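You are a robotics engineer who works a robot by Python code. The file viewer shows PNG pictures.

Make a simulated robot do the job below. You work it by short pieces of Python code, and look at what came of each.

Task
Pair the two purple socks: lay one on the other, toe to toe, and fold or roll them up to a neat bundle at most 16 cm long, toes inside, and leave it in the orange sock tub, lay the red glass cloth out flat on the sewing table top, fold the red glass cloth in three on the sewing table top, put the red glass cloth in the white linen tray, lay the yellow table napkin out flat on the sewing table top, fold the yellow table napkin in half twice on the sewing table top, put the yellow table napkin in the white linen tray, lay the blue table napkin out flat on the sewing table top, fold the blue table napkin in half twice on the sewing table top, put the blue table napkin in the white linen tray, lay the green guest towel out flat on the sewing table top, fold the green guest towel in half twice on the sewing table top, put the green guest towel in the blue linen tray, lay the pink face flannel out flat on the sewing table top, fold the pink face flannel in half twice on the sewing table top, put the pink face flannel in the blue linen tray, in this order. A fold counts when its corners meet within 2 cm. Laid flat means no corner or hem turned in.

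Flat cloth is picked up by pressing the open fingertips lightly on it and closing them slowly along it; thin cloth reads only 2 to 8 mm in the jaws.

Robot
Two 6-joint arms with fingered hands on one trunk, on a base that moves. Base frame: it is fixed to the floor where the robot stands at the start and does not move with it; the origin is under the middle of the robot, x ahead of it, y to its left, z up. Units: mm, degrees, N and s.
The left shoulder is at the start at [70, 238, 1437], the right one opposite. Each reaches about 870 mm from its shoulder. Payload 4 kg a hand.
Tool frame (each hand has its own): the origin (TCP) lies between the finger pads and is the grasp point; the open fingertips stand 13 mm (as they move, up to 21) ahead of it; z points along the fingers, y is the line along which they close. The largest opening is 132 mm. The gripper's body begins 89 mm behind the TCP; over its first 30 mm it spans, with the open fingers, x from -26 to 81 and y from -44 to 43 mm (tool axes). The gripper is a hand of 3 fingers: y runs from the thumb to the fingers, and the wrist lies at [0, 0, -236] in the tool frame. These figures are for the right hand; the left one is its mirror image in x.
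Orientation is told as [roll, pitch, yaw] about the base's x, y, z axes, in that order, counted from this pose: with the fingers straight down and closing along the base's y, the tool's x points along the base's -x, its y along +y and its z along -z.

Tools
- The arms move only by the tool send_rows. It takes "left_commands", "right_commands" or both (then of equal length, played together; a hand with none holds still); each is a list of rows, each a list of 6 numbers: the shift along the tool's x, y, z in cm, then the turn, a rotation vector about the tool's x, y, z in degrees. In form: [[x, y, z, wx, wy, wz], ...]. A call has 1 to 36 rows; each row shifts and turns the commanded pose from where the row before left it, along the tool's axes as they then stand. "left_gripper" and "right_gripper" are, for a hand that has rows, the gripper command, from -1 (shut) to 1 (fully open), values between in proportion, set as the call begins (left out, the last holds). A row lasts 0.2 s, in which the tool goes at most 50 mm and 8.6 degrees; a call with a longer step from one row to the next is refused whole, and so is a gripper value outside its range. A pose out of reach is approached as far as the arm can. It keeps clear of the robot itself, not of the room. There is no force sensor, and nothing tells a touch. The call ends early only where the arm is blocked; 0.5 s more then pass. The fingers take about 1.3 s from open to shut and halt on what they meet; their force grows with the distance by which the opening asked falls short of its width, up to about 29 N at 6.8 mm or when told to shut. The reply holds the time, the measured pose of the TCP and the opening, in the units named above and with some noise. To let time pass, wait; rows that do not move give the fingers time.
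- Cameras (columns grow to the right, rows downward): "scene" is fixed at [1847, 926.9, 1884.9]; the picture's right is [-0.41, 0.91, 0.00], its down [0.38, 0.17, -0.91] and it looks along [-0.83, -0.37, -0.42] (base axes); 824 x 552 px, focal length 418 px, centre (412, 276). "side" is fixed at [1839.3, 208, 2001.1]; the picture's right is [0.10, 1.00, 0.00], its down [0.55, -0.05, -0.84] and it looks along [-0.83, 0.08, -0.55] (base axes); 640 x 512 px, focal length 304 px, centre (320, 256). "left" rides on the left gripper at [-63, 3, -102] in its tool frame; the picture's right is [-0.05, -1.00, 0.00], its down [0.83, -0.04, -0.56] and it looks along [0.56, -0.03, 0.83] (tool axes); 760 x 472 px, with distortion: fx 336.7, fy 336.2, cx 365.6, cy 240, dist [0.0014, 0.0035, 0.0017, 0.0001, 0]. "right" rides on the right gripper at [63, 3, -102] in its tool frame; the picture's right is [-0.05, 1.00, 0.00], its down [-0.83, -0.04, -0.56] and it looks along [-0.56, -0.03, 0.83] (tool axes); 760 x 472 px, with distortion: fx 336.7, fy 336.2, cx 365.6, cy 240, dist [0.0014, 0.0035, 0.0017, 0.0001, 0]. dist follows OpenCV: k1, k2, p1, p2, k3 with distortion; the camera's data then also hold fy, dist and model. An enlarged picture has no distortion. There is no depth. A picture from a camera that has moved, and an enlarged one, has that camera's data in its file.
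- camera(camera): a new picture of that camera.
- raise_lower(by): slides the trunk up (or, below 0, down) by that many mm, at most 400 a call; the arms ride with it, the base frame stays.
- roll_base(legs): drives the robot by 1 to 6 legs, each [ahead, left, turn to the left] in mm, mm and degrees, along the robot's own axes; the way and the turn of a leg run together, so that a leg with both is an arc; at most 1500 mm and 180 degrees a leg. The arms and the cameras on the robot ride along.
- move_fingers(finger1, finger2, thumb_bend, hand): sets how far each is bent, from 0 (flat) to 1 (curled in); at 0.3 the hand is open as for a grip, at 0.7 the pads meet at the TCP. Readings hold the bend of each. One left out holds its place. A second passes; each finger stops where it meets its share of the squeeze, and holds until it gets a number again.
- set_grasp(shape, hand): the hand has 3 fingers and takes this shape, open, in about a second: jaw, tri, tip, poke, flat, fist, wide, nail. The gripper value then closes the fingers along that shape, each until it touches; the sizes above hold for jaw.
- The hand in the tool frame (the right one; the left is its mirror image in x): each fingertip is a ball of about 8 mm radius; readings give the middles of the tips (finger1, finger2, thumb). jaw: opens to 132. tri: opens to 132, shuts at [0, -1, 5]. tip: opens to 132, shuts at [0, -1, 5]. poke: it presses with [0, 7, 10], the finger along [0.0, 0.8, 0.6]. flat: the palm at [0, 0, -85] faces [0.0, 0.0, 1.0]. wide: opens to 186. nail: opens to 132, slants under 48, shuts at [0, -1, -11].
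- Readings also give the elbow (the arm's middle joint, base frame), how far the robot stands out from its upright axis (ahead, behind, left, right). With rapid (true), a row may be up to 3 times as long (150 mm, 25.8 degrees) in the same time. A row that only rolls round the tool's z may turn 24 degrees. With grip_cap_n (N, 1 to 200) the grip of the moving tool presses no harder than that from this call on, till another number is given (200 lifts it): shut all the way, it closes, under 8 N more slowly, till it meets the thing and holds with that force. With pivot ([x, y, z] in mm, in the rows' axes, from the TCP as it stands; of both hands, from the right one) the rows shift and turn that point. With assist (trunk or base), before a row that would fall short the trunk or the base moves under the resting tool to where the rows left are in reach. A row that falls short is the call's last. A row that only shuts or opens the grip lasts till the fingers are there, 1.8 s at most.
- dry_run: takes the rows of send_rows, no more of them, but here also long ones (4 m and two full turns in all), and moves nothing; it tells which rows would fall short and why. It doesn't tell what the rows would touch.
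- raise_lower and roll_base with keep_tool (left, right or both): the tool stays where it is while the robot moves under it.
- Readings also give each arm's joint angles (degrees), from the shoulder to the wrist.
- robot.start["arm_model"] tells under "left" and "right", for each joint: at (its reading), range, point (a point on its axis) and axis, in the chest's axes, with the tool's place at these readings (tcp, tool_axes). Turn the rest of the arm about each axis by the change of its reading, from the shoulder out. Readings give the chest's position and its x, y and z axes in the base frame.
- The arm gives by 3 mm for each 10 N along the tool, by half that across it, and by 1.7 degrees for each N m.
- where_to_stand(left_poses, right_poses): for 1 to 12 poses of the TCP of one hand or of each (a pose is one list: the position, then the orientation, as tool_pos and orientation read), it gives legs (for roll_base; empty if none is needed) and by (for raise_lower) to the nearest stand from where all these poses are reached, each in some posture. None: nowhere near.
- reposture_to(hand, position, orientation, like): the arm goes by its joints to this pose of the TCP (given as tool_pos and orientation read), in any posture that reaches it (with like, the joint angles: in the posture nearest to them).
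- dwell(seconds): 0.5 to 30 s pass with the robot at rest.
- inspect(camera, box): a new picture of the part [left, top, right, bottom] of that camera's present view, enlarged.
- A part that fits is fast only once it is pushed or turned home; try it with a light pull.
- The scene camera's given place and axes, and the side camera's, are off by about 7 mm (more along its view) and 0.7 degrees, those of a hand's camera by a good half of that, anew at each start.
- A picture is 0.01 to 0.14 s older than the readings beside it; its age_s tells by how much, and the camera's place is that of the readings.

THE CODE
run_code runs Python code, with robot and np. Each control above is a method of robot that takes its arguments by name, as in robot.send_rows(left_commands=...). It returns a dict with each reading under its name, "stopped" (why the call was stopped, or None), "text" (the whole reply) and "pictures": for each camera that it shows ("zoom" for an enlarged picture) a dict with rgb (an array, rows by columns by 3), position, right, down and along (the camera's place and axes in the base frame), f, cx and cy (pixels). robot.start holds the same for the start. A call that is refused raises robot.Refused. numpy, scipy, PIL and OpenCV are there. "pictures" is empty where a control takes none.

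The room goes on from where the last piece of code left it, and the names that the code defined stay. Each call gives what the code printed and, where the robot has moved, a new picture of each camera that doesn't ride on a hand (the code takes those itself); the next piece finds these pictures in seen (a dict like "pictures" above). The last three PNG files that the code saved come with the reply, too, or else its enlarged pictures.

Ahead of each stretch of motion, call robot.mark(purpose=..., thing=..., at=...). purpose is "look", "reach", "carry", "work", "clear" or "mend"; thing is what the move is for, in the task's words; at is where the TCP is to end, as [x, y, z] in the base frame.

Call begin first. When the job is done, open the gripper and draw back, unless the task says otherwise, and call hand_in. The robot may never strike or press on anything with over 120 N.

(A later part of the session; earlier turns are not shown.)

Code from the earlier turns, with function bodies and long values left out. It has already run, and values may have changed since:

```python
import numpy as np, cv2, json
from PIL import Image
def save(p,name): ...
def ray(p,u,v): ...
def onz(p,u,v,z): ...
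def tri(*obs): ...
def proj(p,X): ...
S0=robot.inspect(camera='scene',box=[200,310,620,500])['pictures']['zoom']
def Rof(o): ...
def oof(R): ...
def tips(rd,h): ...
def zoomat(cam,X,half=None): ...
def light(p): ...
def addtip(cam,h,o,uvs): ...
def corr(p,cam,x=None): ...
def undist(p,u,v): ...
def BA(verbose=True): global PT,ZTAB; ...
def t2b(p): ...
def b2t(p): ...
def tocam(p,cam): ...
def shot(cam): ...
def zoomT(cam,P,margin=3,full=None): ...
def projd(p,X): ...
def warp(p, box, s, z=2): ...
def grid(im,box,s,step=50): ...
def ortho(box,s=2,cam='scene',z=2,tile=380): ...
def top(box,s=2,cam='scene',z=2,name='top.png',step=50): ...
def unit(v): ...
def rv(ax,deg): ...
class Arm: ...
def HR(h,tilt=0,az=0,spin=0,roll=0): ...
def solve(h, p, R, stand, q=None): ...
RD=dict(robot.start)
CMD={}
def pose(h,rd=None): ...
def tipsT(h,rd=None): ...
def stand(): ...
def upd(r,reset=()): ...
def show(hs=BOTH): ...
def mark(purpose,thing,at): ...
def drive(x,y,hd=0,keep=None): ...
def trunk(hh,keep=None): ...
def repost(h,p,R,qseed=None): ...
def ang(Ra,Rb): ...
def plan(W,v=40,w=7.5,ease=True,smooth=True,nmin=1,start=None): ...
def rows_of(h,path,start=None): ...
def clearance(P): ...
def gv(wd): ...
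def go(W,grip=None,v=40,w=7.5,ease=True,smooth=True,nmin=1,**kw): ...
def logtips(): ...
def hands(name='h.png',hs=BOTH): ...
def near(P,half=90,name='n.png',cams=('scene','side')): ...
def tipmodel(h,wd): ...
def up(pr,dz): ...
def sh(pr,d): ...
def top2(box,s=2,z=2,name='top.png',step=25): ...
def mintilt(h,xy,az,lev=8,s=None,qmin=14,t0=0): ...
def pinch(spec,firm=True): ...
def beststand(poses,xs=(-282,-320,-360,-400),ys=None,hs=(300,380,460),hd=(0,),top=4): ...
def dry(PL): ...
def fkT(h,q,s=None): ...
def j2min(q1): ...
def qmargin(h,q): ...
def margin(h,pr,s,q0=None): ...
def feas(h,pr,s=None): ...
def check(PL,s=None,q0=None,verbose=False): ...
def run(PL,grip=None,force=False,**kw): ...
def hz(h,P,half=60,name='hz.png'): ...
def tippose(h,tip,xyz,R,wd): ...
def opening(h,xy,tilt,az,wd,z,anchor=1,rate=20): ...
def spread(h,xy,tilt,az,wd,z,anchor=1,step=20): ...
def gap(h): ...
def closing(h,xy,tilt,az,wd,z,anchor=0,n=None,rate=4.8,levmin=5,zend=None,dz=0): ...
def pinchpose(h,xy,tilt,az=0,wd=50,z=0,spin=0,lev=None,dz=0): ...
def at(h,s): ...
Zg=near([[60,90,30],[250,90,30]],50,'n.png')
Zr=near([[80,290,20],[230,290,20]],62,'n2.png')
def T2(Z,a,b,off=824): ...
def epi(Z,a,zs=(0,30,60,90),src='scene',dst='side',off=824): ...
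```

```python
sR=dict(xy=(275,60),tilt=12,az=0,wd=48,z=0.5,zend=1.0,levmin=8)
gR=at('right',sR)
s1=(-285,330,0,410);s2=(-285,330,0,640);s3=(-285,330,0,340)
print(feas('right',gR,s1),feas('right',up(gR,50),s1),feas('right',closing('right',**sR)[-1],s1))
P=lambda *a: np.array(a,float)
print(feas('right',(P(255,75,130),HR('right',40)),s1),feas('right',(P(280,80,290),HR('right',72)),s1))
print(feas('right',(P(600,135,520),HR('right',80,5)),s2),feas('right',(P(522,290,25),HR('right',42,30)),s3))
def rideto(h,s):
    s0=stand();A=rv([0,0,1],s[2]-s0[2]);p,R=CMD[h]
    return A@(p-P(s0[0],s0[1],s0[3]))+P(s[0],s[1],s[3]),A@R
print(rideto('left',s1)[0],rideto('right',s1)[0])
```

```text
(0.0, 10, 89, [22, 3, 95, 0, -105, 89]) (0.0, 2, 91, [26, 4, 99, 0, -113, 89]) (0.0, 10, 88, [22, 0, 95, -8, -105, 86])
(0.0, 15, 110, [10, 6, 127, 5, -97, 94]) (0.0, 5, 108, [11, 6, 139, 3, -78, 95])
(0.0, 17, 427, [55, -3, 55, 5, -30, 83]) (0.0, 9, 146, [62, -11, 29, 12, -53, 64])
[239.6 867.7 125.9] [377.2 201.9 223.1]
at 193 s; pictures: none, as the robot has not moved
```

```python
FIRM=14
def pinch(spec,firm=FIRM):
    n=max(int(np.ceil(s['wd']/4.8))+1 for s in spec.values())
    run({h:closing(h,n=n,**s) for h,s in spec.items()},grip={h:0 for h in spec},grip_cap_n=7)
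    run({h:[CMD[h]]*2 for h in spec},grip={h:0 for h in spec},grip_cap_n=firm)
    print('gaps',{h:gap(h) for h in spec})
def letgo(ws):
    for k in range(3):
        run({h:[CMD[h]] for h in ws},grip={h:w_+6*k for h,w_ in ws.items()},grip_cap_n=200,force=True)
        if all(RD[h+'_width']>w_-9 for h,w_ in ws.items()): break
    print('opened',{h:RD[h+'_width'] for h in ws})
mark('reach','green guest towel',gR[0])
drive(-287,330,0)
go({'right':[sh(gR,(8,12,75)),up(gR,20),gR],'left':[(P(290,800,170),HR('left',34,25)),(P(300,790,180),HR('left',36,25)),(P(300,790,180),HR('left',36,25))]},v=[40,20,8],grip={'right':48})
show();HP=hands(hs=('right',),name='h0.png')
pinch({'right':sR})
HP=hands(hs=('right',));Z=near([pose('right')[0]],45)
```

```text
right rows 12 ikerr 8.2 clear 88 maxdq 4 min|q5| 106 margins [ 88.   5.  40. 162.   0.  83.] q [  22.    5.   95.    2. -106.   89.]
Traceback (most recent call last):
  File "code89", line 15, in <module>
    go({'right':[sh(gR,(8,12,75)),up(gR,20),gR],'left':[(P(290,800,170),HR('left',34,25)),(P(300,790,180),HR('left',36,25)),(P(300,790,180),HR('left',36,25))]},v=[40,20,8],grip={'right':48})
    ~~^^^^^^^^^^^^^^^^^^^^^^^^^^^^^^^^^^^^^^^^^^^^^^^^^^^^^^^^^^^^^^^^^^^^^^^^^^^^^^^^^^^^^^^^^^^^^^^^^^^^^^^^^^^^^^^^^^^^^^^^^^^^^^^^^^^^^^^^^^^^^^^^^^^^^^^^^^^^^^^^^^^^^^^^^^^^^^^^^^^^^^^^
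  File "code15", line 71, in go
    def go(W,grip=None,v=40,w=7.5,ease=True,smooth=True,nmin=1,**kw): return run(plan(W,v,w,ease,smooth,nmin),grip,**kw)
                                                                             ~~~^^^^^^^^^^^^^^^^^^^^^^^^^^^^^^^^^^^^^^^^
  File "code33", line 30, in run
    assert ok,'path fails my check'
           ^^
AssertionError: path fails my check
at 195 s; pictures: scene, side
```

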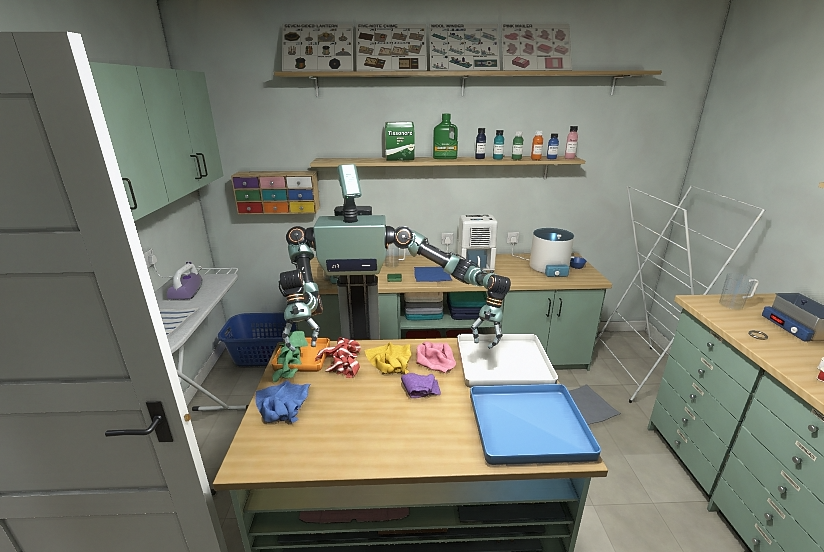

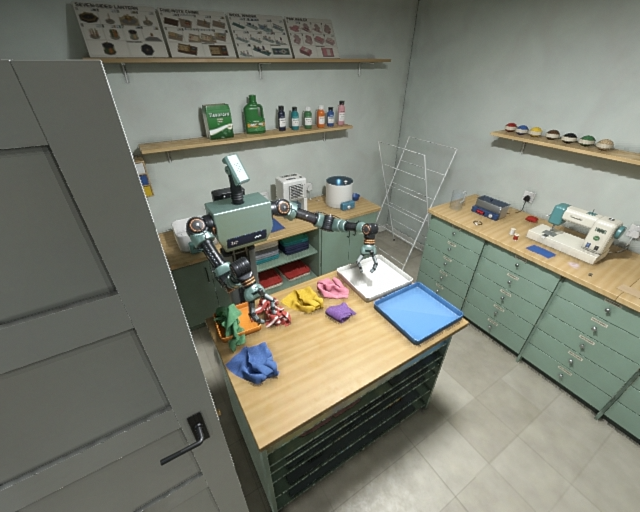

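```python
go({'right':[(gR[0]+[8,12,75],HR('right',22,3,0,2)),up(gR,20),gR],'left':[(P(290,800,170),HR('left',34,25)),(P(300,790,180),HR('left',36,25)),(P(300,790,180),HR('left',36,25))]},v=[40,20,8],grip={'right':48})
show();HP=hands(hs=('right',),name='h0.png')
pinch({'right':sR});show(('right',))
HP=hands(hs=('right',));Z=near([pose('right')[0]],45)
```

```text
left tcp [298.8 790.  179.1] err [-1.2  0.  -0.9] ang 0.1 w 40.7 tipz [174.2 160.5 168. ] q [ 24.  55.  93.  69. -82.  69.]
right tcp [276.1  60.4  16.8] err [2.1 0.7 2.5] ang 0.5 w 48.7 tipz [7.8 3.7 2.3] q [  22.    5.   96.    2. -106.   90.]
stand [-287.6  333.4    0.4  410. ] t 197.9
gaps {'right': array([11. , 13.3])}
right tcp [274.4  58.   19.6] err [ 0.3 -2.1  4.8] ang 0.0 w 0.0 tipz [9.8 3.6 6.8] q [  22.    2.   96.   -6. -106.   87.]
stand [-287.6  333.2    0.4  409.9] t 201.1
at 201 s; pictures: scene, side, h0.png, h.png, n.png
```

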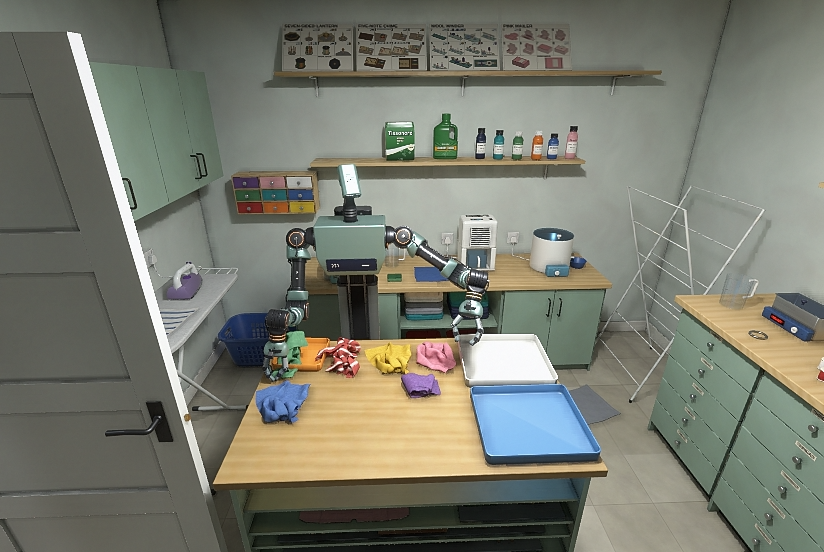

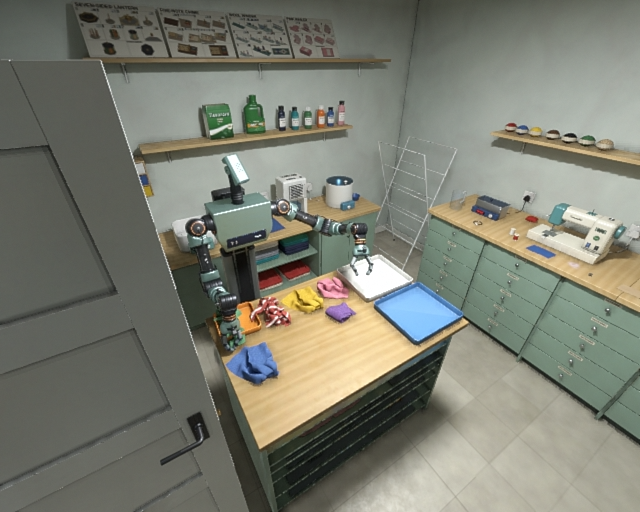

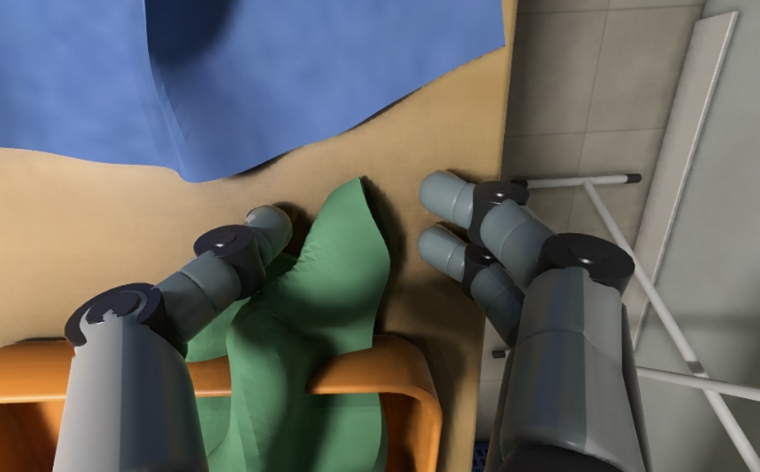

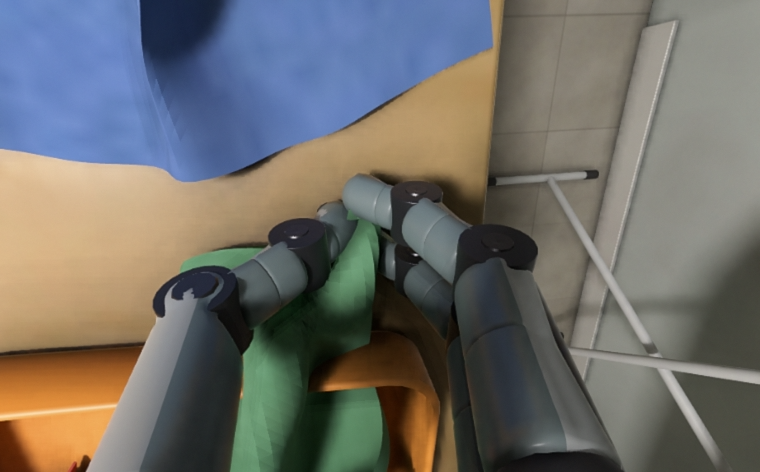

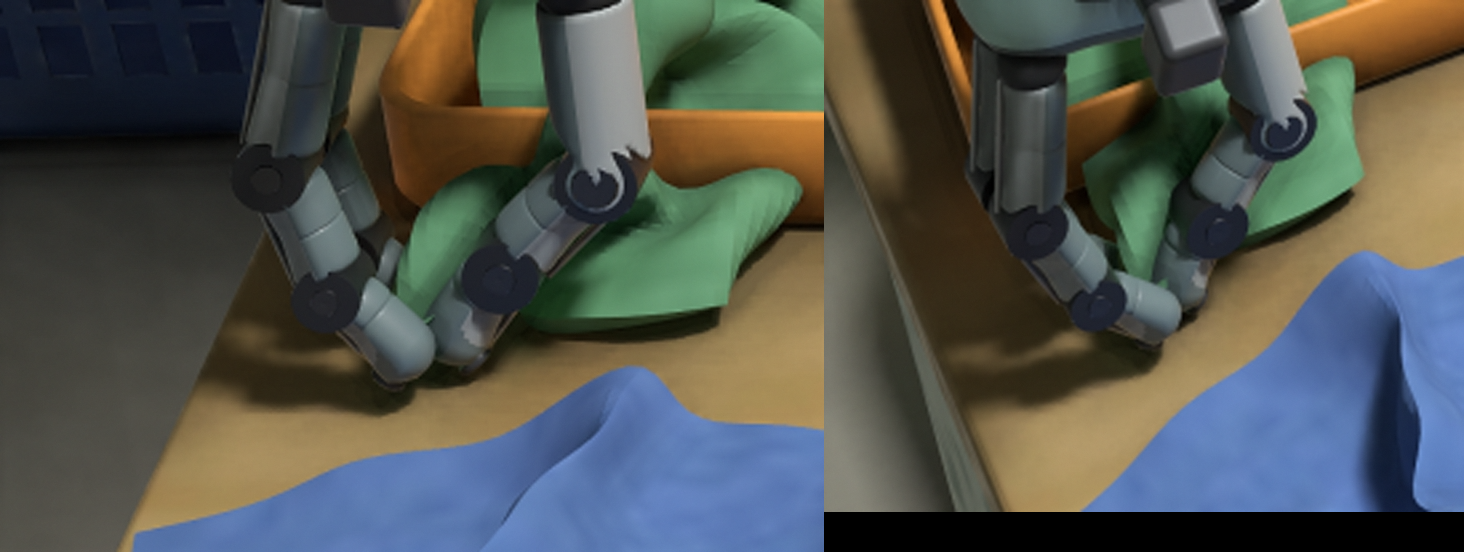

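```python
mark('carry','green guest towel',[522,290,25])
go({'right':[(P(262,72,75),HR('right',26,0,0,3)),(P(258,82,150),HR('right',42)),(P(275,88,290),HR('right',66))]},v=[18,26,34])
print(gap('right'))
Z=near([[200,100,150]],170,'n0.png')
if gap('right').max()>7:
    trunk(638);print(gap('right'))
    Z=near([[240,100,100],[240,100,430]],150)
```

```text
[10.6 13.3]
[10.6 11.7]
at 209 s; pictures: scene, side, n0.png, n.png
```

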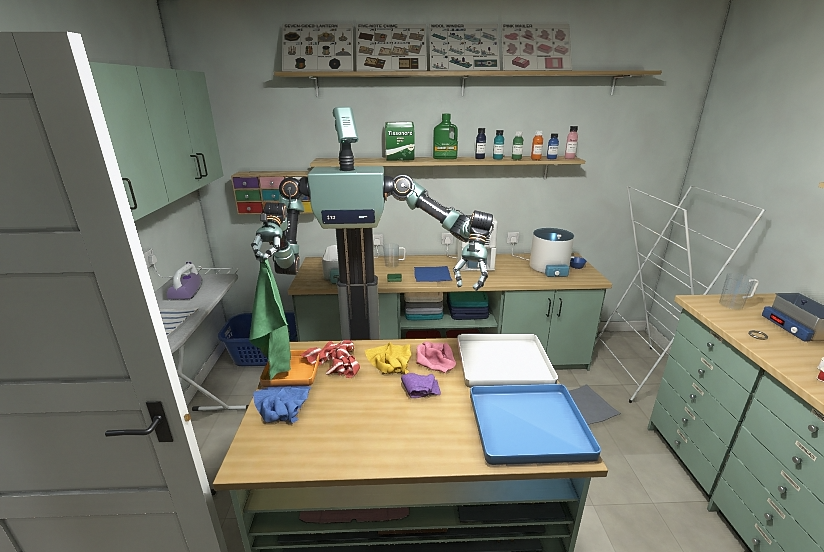

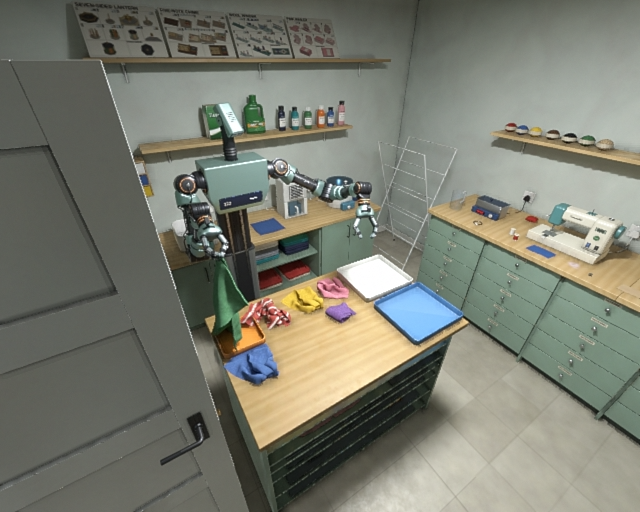

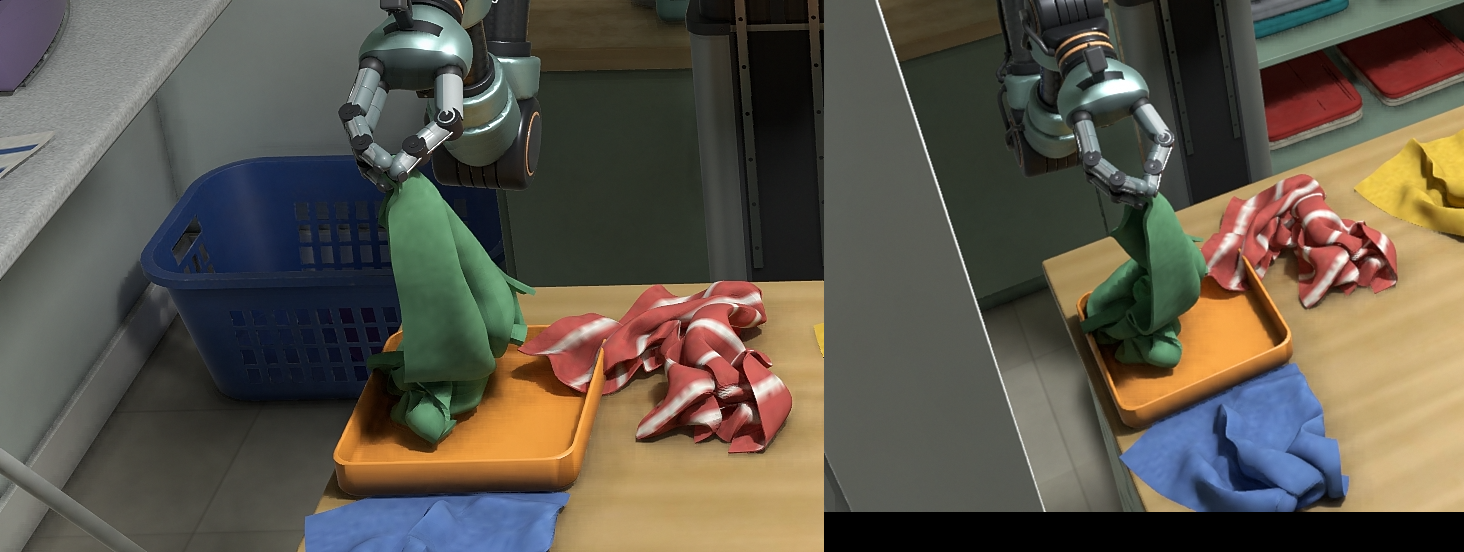

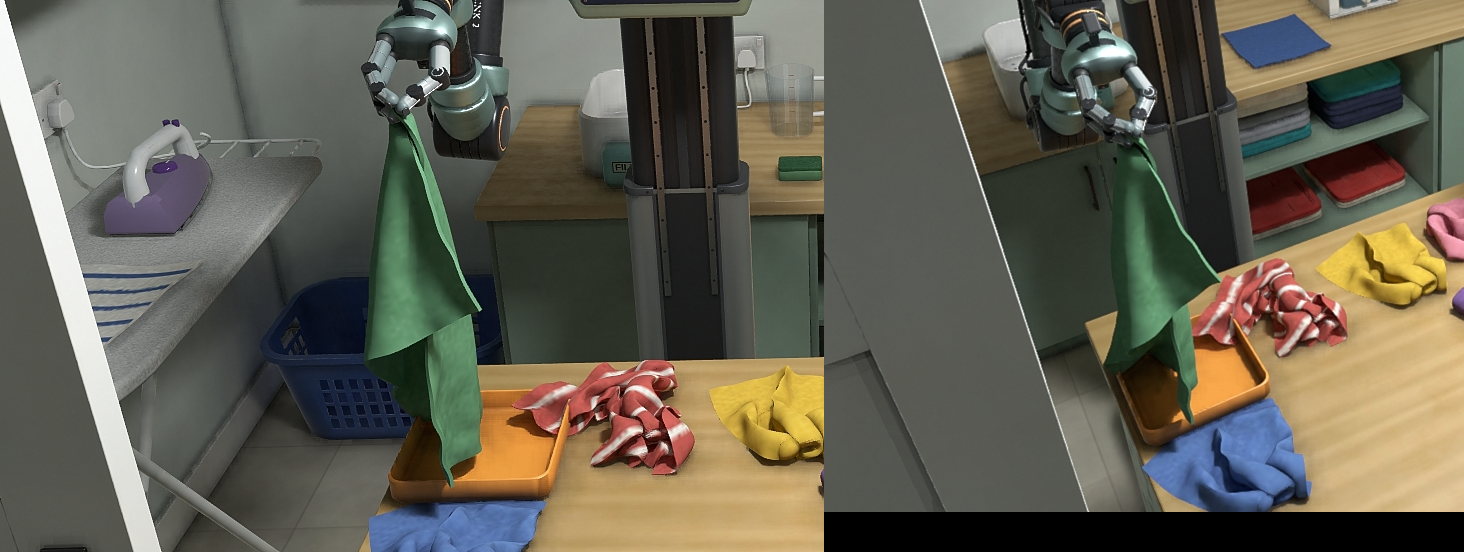

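```python
print(pose('right')[0])
print('bottom',T2(Z,(450,488),(1191,424)),'side1',T2(Z,(481,310),(1222,281)),'side2',epi(Z,(366,362),(100,150,200,250)),epi(Z,(410,415),(50,100,150,200)))
top2((-20,530,-40,400),1.4,z=38,step=50)
```

```text
[273.8  87.5 517.8]
bottom (array([303.4,  82.8,  10.7]), [4.5, 4.5]) side1 (array([322.5, 158.6, 277.9]), [3.8, 3.8]) side2 [(100, [1060.0, 346.0]), (150, [1088.0, 348.0]), (200, [1119.0, 349.0]), (250, [1154.0, 351.0])] [(50, [1118.0, 374.0]), (100, [1145.0, 376.0]), (150, [1173.0, 377.0]), (200, [1205.0, 378.0])]
at 212 s; pictures: top.png
```

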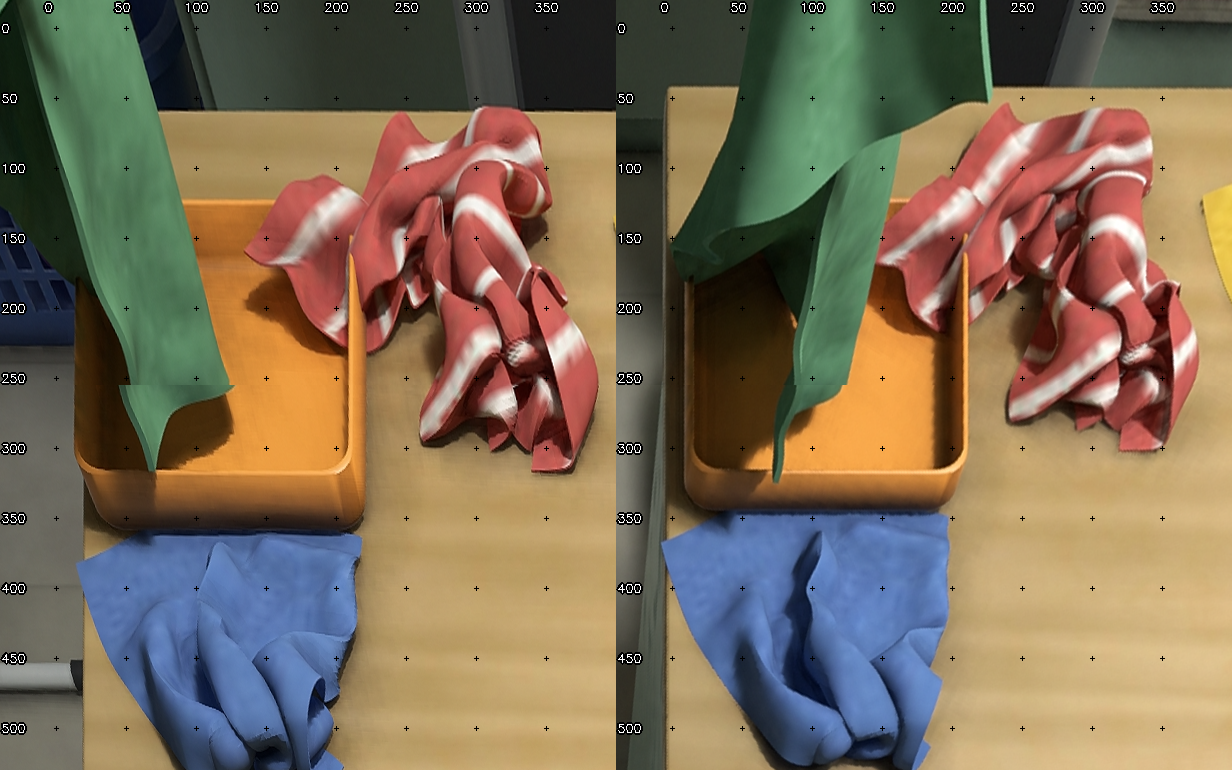

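```python
mark('carry','green guest towel',[522,290,25])
go({'right':[(P(285,90,585),HR('right',76)),(P(430,110,590),HR('right',80,2)),(P(600,135,575),HR('right',82,5))]},v=[22,32,30])
print(gap('right'))
Z=near([[600,135,100],[600,135,480]],130,'n0.png')
trunk(345)
Z=near([[600,135,50],[600,135,200]],130)
```

```text
[10.6 11.7]
at 222 s; pictures: scene, side, n0.png, n.png
```

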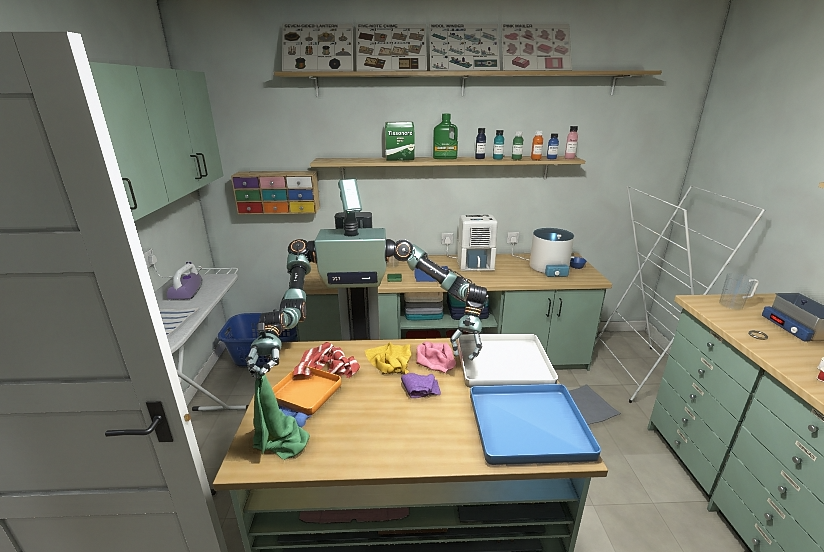

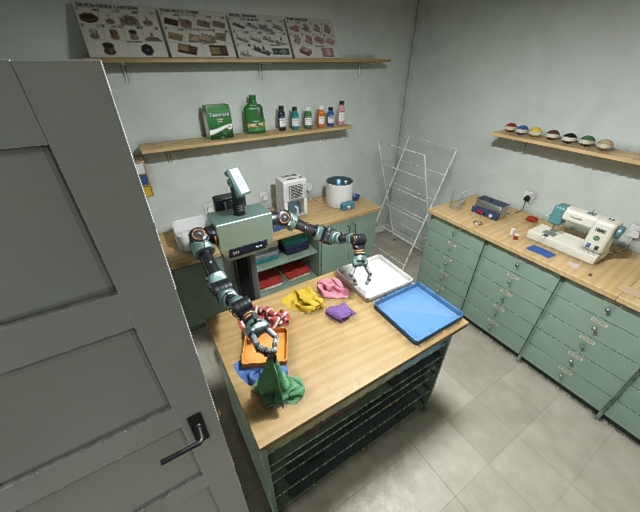

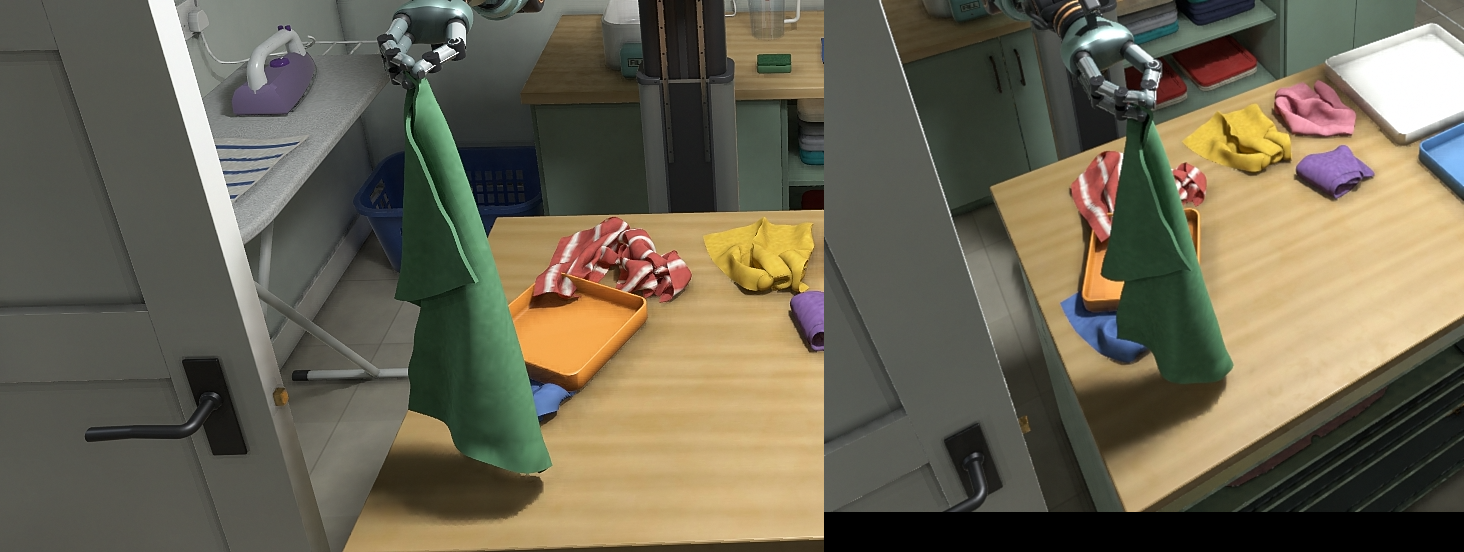

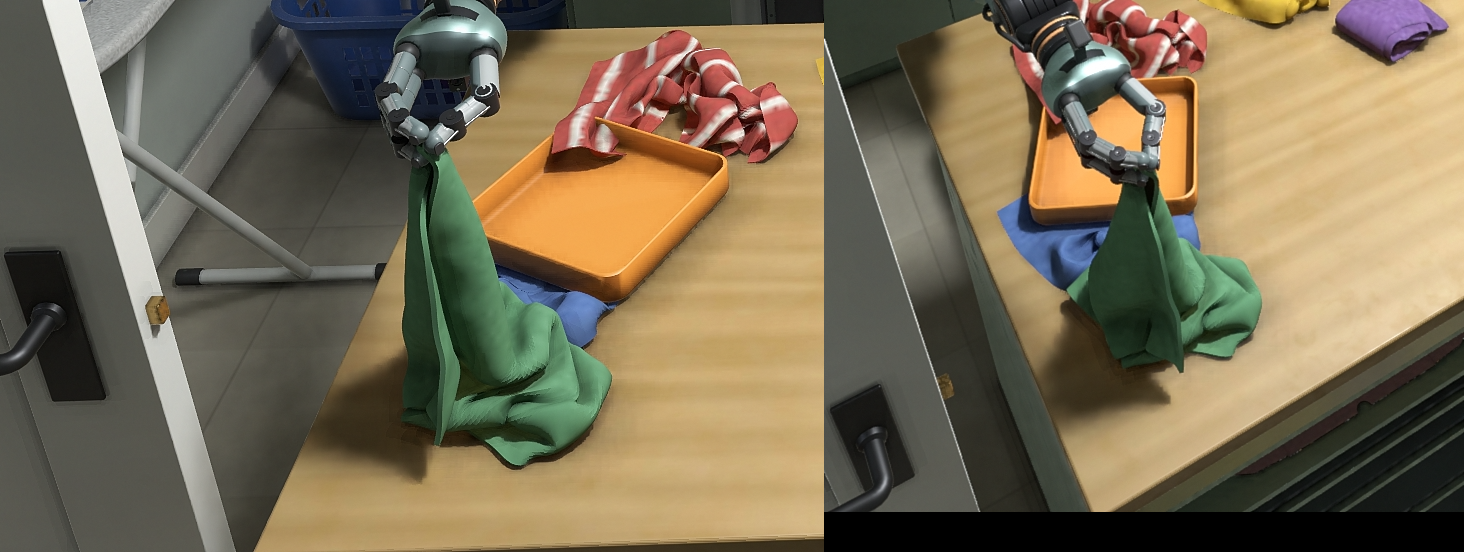

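```python
go({'right':[(P(580,190,190),HR('right',70,14)),(P(550,255,85),HR('right',54,26)),(P(525,300,27),HR('right',44,30))]},v=[30,28,18])
letgo({'right':40})
mark('clear','green guest towel',[450,260,140])
go({'right':[(P(518,298,60),HR('right',44,30)),(P(440,240,150),HR('right',38,22))]},v=[14,35])
im=top((-30,738,-30,560),1.25,z=2)
top2((130,470,20,360),1.8,z=38,step=50,name='top2.png')
Image.fromarray(grid(warp(tocam(S0,'scene'),(-20,280,0,300),2,38),(-20,280,0,300),2)).save('a.png')
```

```text
opened {'right': 39.2}
at 230 s; pictures: scene, side, top.png, top2.png, a.png
```

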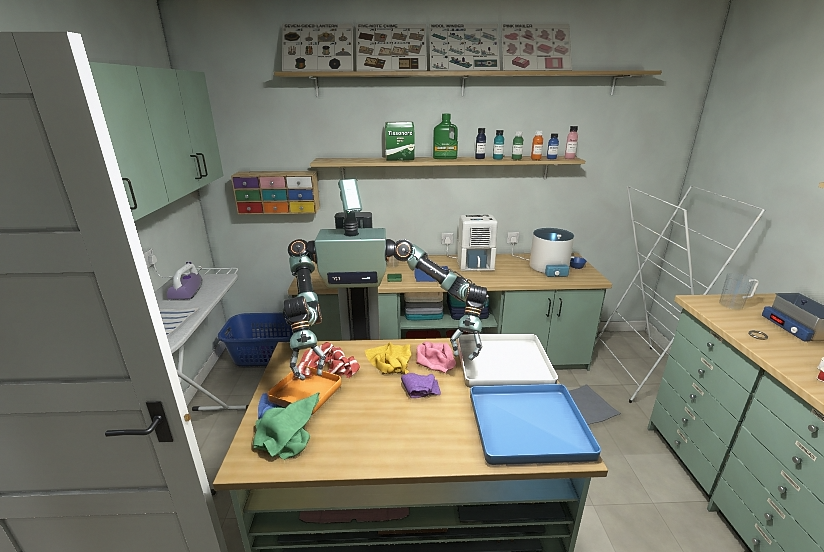

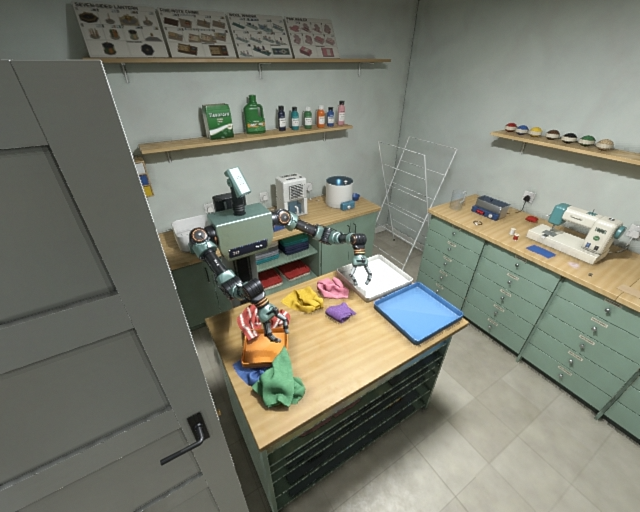

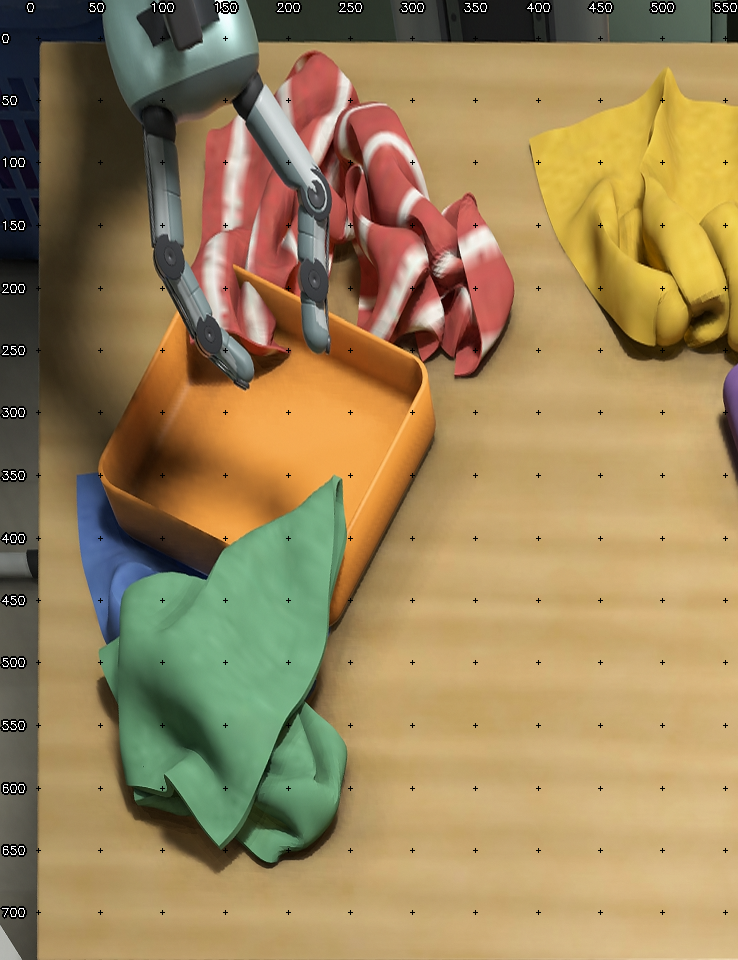

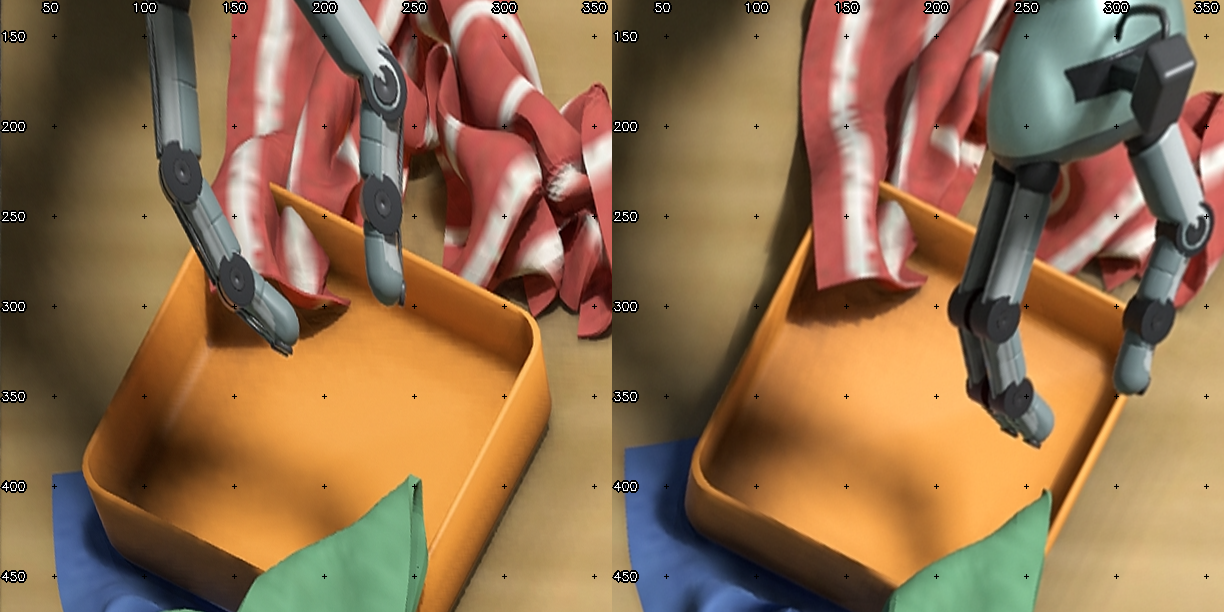

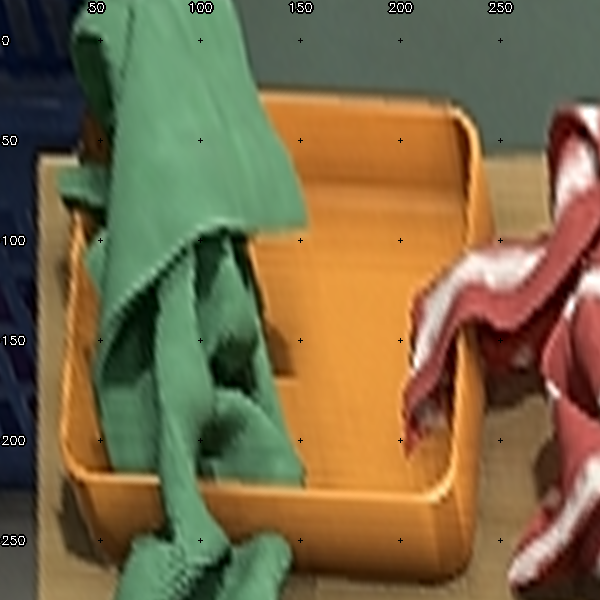

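```python
Z=near([[235,165,25]],55,'n.png');Z2=near([[440,220,25]],70,'n2.png')
HP=hands(hs=('right',))
```

```text
at 230 s; pictures: n.png, n2.png, h.png
```

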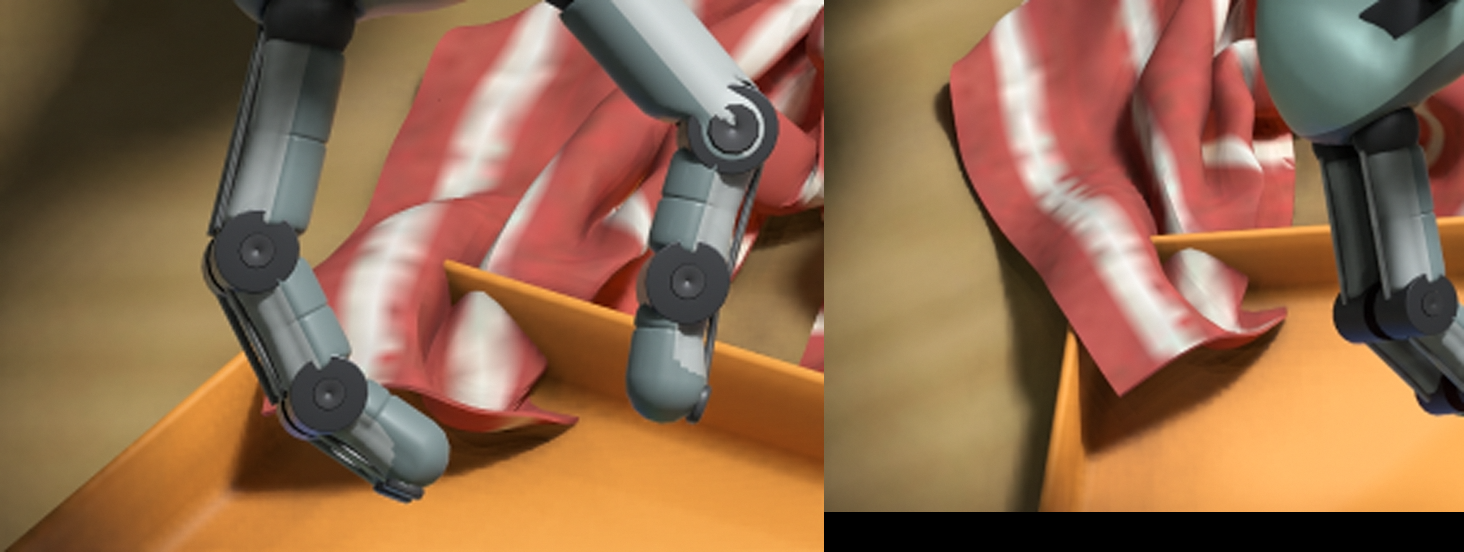

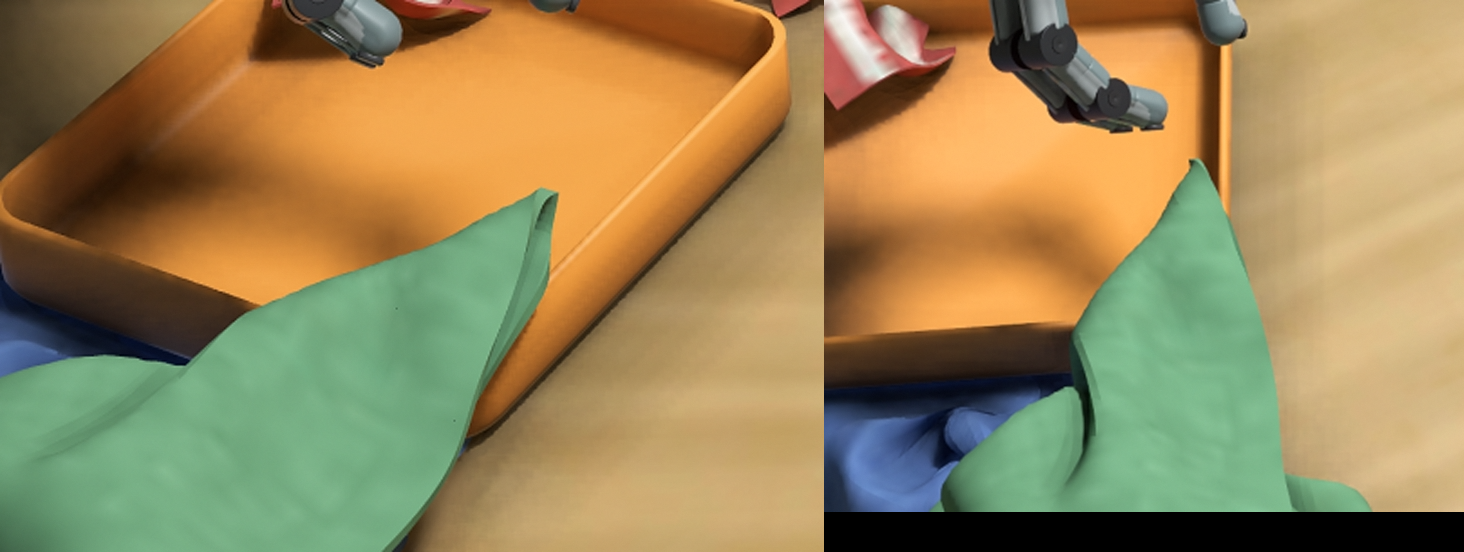

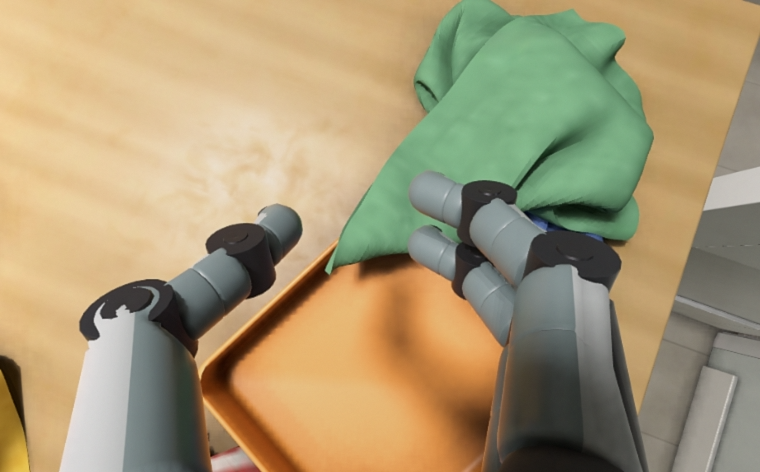

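```python
print('R1',T2(Z,(263,412),(1121,396)),'bend',T2(Z,(577,421),(1285,311)),'entry',T2(Z,(446,262),(1152,238)))
print('inner',T2(Z,(547,362),(1248,282)),'hump',T2(Z,(400,212),(1085,215)))
print('Gtip',T2(Z2,(549,190),(1195,158)))
Zt=near([[340,190,20]],150,'n.png')
```

```text
R1 (array([288.4, 135.8,  35. ]), [0.5, 0.5]) bend (array([255.6, 203.6,   4.9]), [0.4, 0.4]) entry (array([229.7, 169.3,  35.9]), [0.2, 0.2])
inner (array([245.9, 195.2,  15.6]), [0.8, 0.8]) hump (array([208.1, 153.5,  36.2]), [0.1, 0.1])
Gtip (array([417. , 256. ,  56.2]), [0.3, 0.3])
at 230 s; pictures: n.png
```

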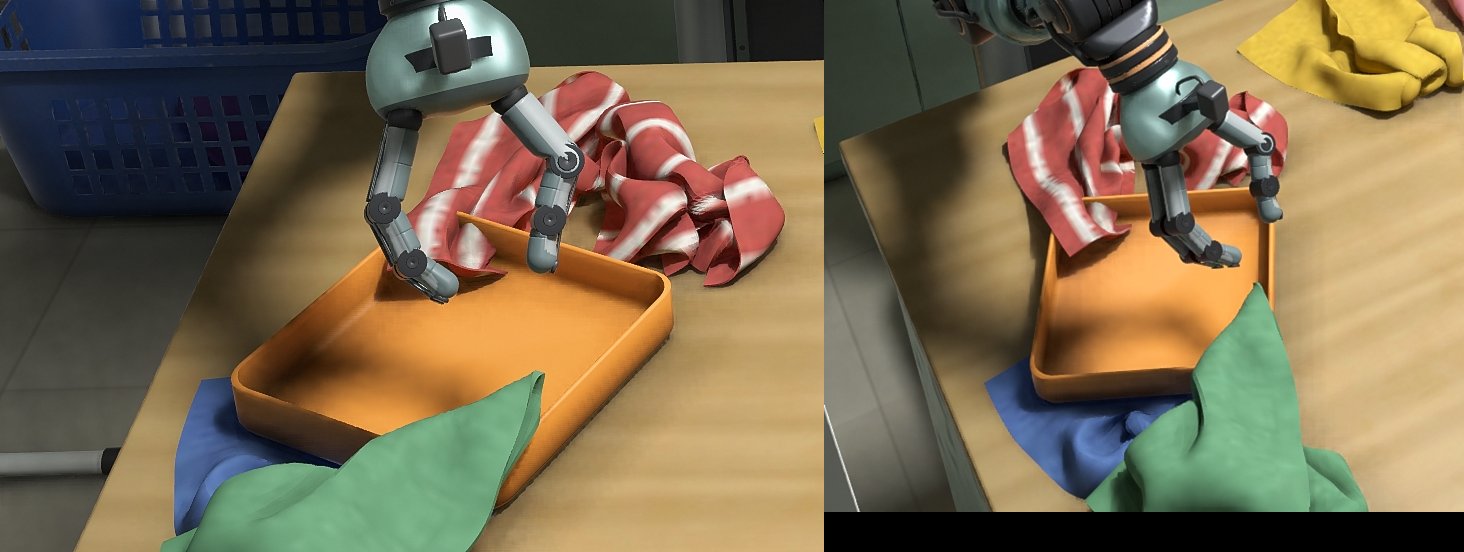

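```python
FIRM=200
def pinch(spec,firm=None):
    firm=FIRM if firm is None else firm
    n=max(int(np.ceil(s['wd']/4.8))+1 for s in spec.values())
    run({h:closing(h,n=n,**s) for h,s in spec.items()},grip={h:0 for h in spec},grip_cap_n=7)
    run({h:[CMD[h]]*2 for h in spec},grip={h:0 for h in spec},grip_cap_n=firm)
    print('gaps',{h:gap(h) for h in spec})
sR=dict(xy=(172,143),tilt=12,az=4,wd=50,z=1.5,zend=2.0,levmin=8)
gR=at('right',sR)
for hh in (440,480,520):
    s=stand()[:3]+(hh,)
    print(hh,feas('right',gR,s),feas('right',closing('right',**sR)[-1],s),feas('right',(P(200,150,90),HR('right',24,8)),s),feas('right',(P(225,165,160),HR('right',34,12)),s))
top2((80,300,80,260),3,z=12,step=25)
```

```text
440 (0.0, -5, 132, [3, -14, 114, -17, -104, 79]) (0.0, -10, 136, [2, -19, 114, -27, -101, 76]) (0.0, -4, 143, [5, -13, 124, -10, -105, 76]) (0.0, -6, 140, [10, -16, 129, -8, -106, 72])
480 (0.0, -3, 154, [0, -13, 109, -15, -97, 81]) (0.0, -8, 157, [0, -17, 109, -24, -95, 79]) (0.0, -2, 174, [2, -12, 120, -8, -98, 78]) (0.0, -5, 181, [5, -15, 126, -6, -98, 73])
520 (0.0, -2, 174, [-1, -11, 104, -13, -90, 83]) (0.0, -6, 176, [-1, -15, 103, -22, -88, 82]) (0.0, -1, 202, [-1, -10, 116, -6, -90, 79]) (0.0, -4, 216, [1, -13, 123, -5, -91, 73])
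at 230 s; pictures: top.png
```

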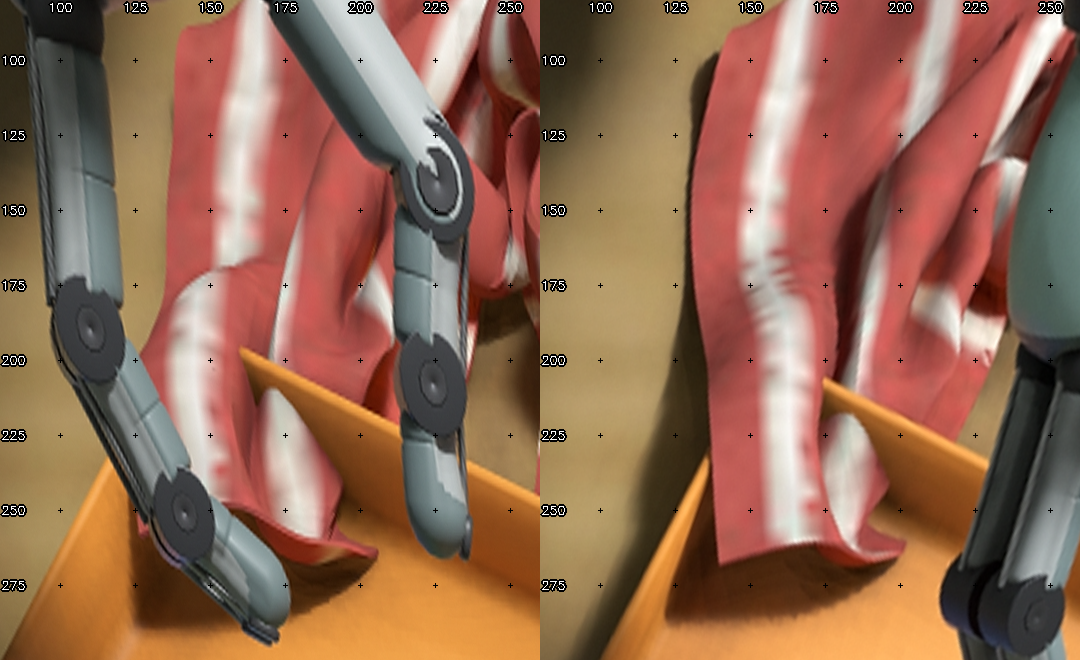

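```python
sR=dict(xy=(170,150),tilt=10,az=4,wd=52,z=1.5,zend=2.0,levmin=8)
gR=at('right',sR)
s=(-335,445,0,470)
print(feas('right',gR,s),feas('right',closing('right',**sR)[-1],s),feas('right',(P(200,150,90),HR('right',24,8)),s),feas('right',(P(225,165,160),HR('right',34,12)),s))
mark('mend','red glass cloth',gR[0])
trunk(470);drive(-337,445,0)
go({'right':[(gR[0]+[25,5,110],HR('right',26,4,0,2)),up(gR,30),gR]},v=[42,26,10],grip={'right':52})
show();HP=hands(hs=('right',),name='h0.png')
pinch({'right':sR})
if gap('right').max()>7:
    go({'right':[(P(180,152,60),HR('right',16,6,0,4)),(P(205,165,115),HR('right',26,10))]},v=12)
    print(gap('right'))
Z=near([[260,170,50]],110)
```

```text
(0.0, 15, 151, [11, 9, 99, 8, -100, 87]) (0.0, 15, 150, [11, 6, 100, 0, -100, 85]) (0.0, 19, 180, [11, 17, 110, 20, -96, 89]) (0.0, 21, 190, [14, 19, 116, 25, -94, 89])
left tcp [257.4 898.  240.3] err [ 0.1 -0.6  1.1] ang 0.0 w 40.7 tipz [235.5 221.8 229.1] q [ 24.  54.  93.  69. -82.  69.]
right tcp [169.2 150.2  17.3] err [-0.   0.5  2.2] ang 0.1 w 51.6 tipz [7.6 4.1 3. ] q [  10.   10.  101.    9. -101.   87.]
stand [-334.2  447.5    0.1  470.3] t 237.2
gaps {'right': array([10.9, 10.4])}
[10.9 11.4]
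at 244 s; pictures: scene, side, h0.png, n.png
```

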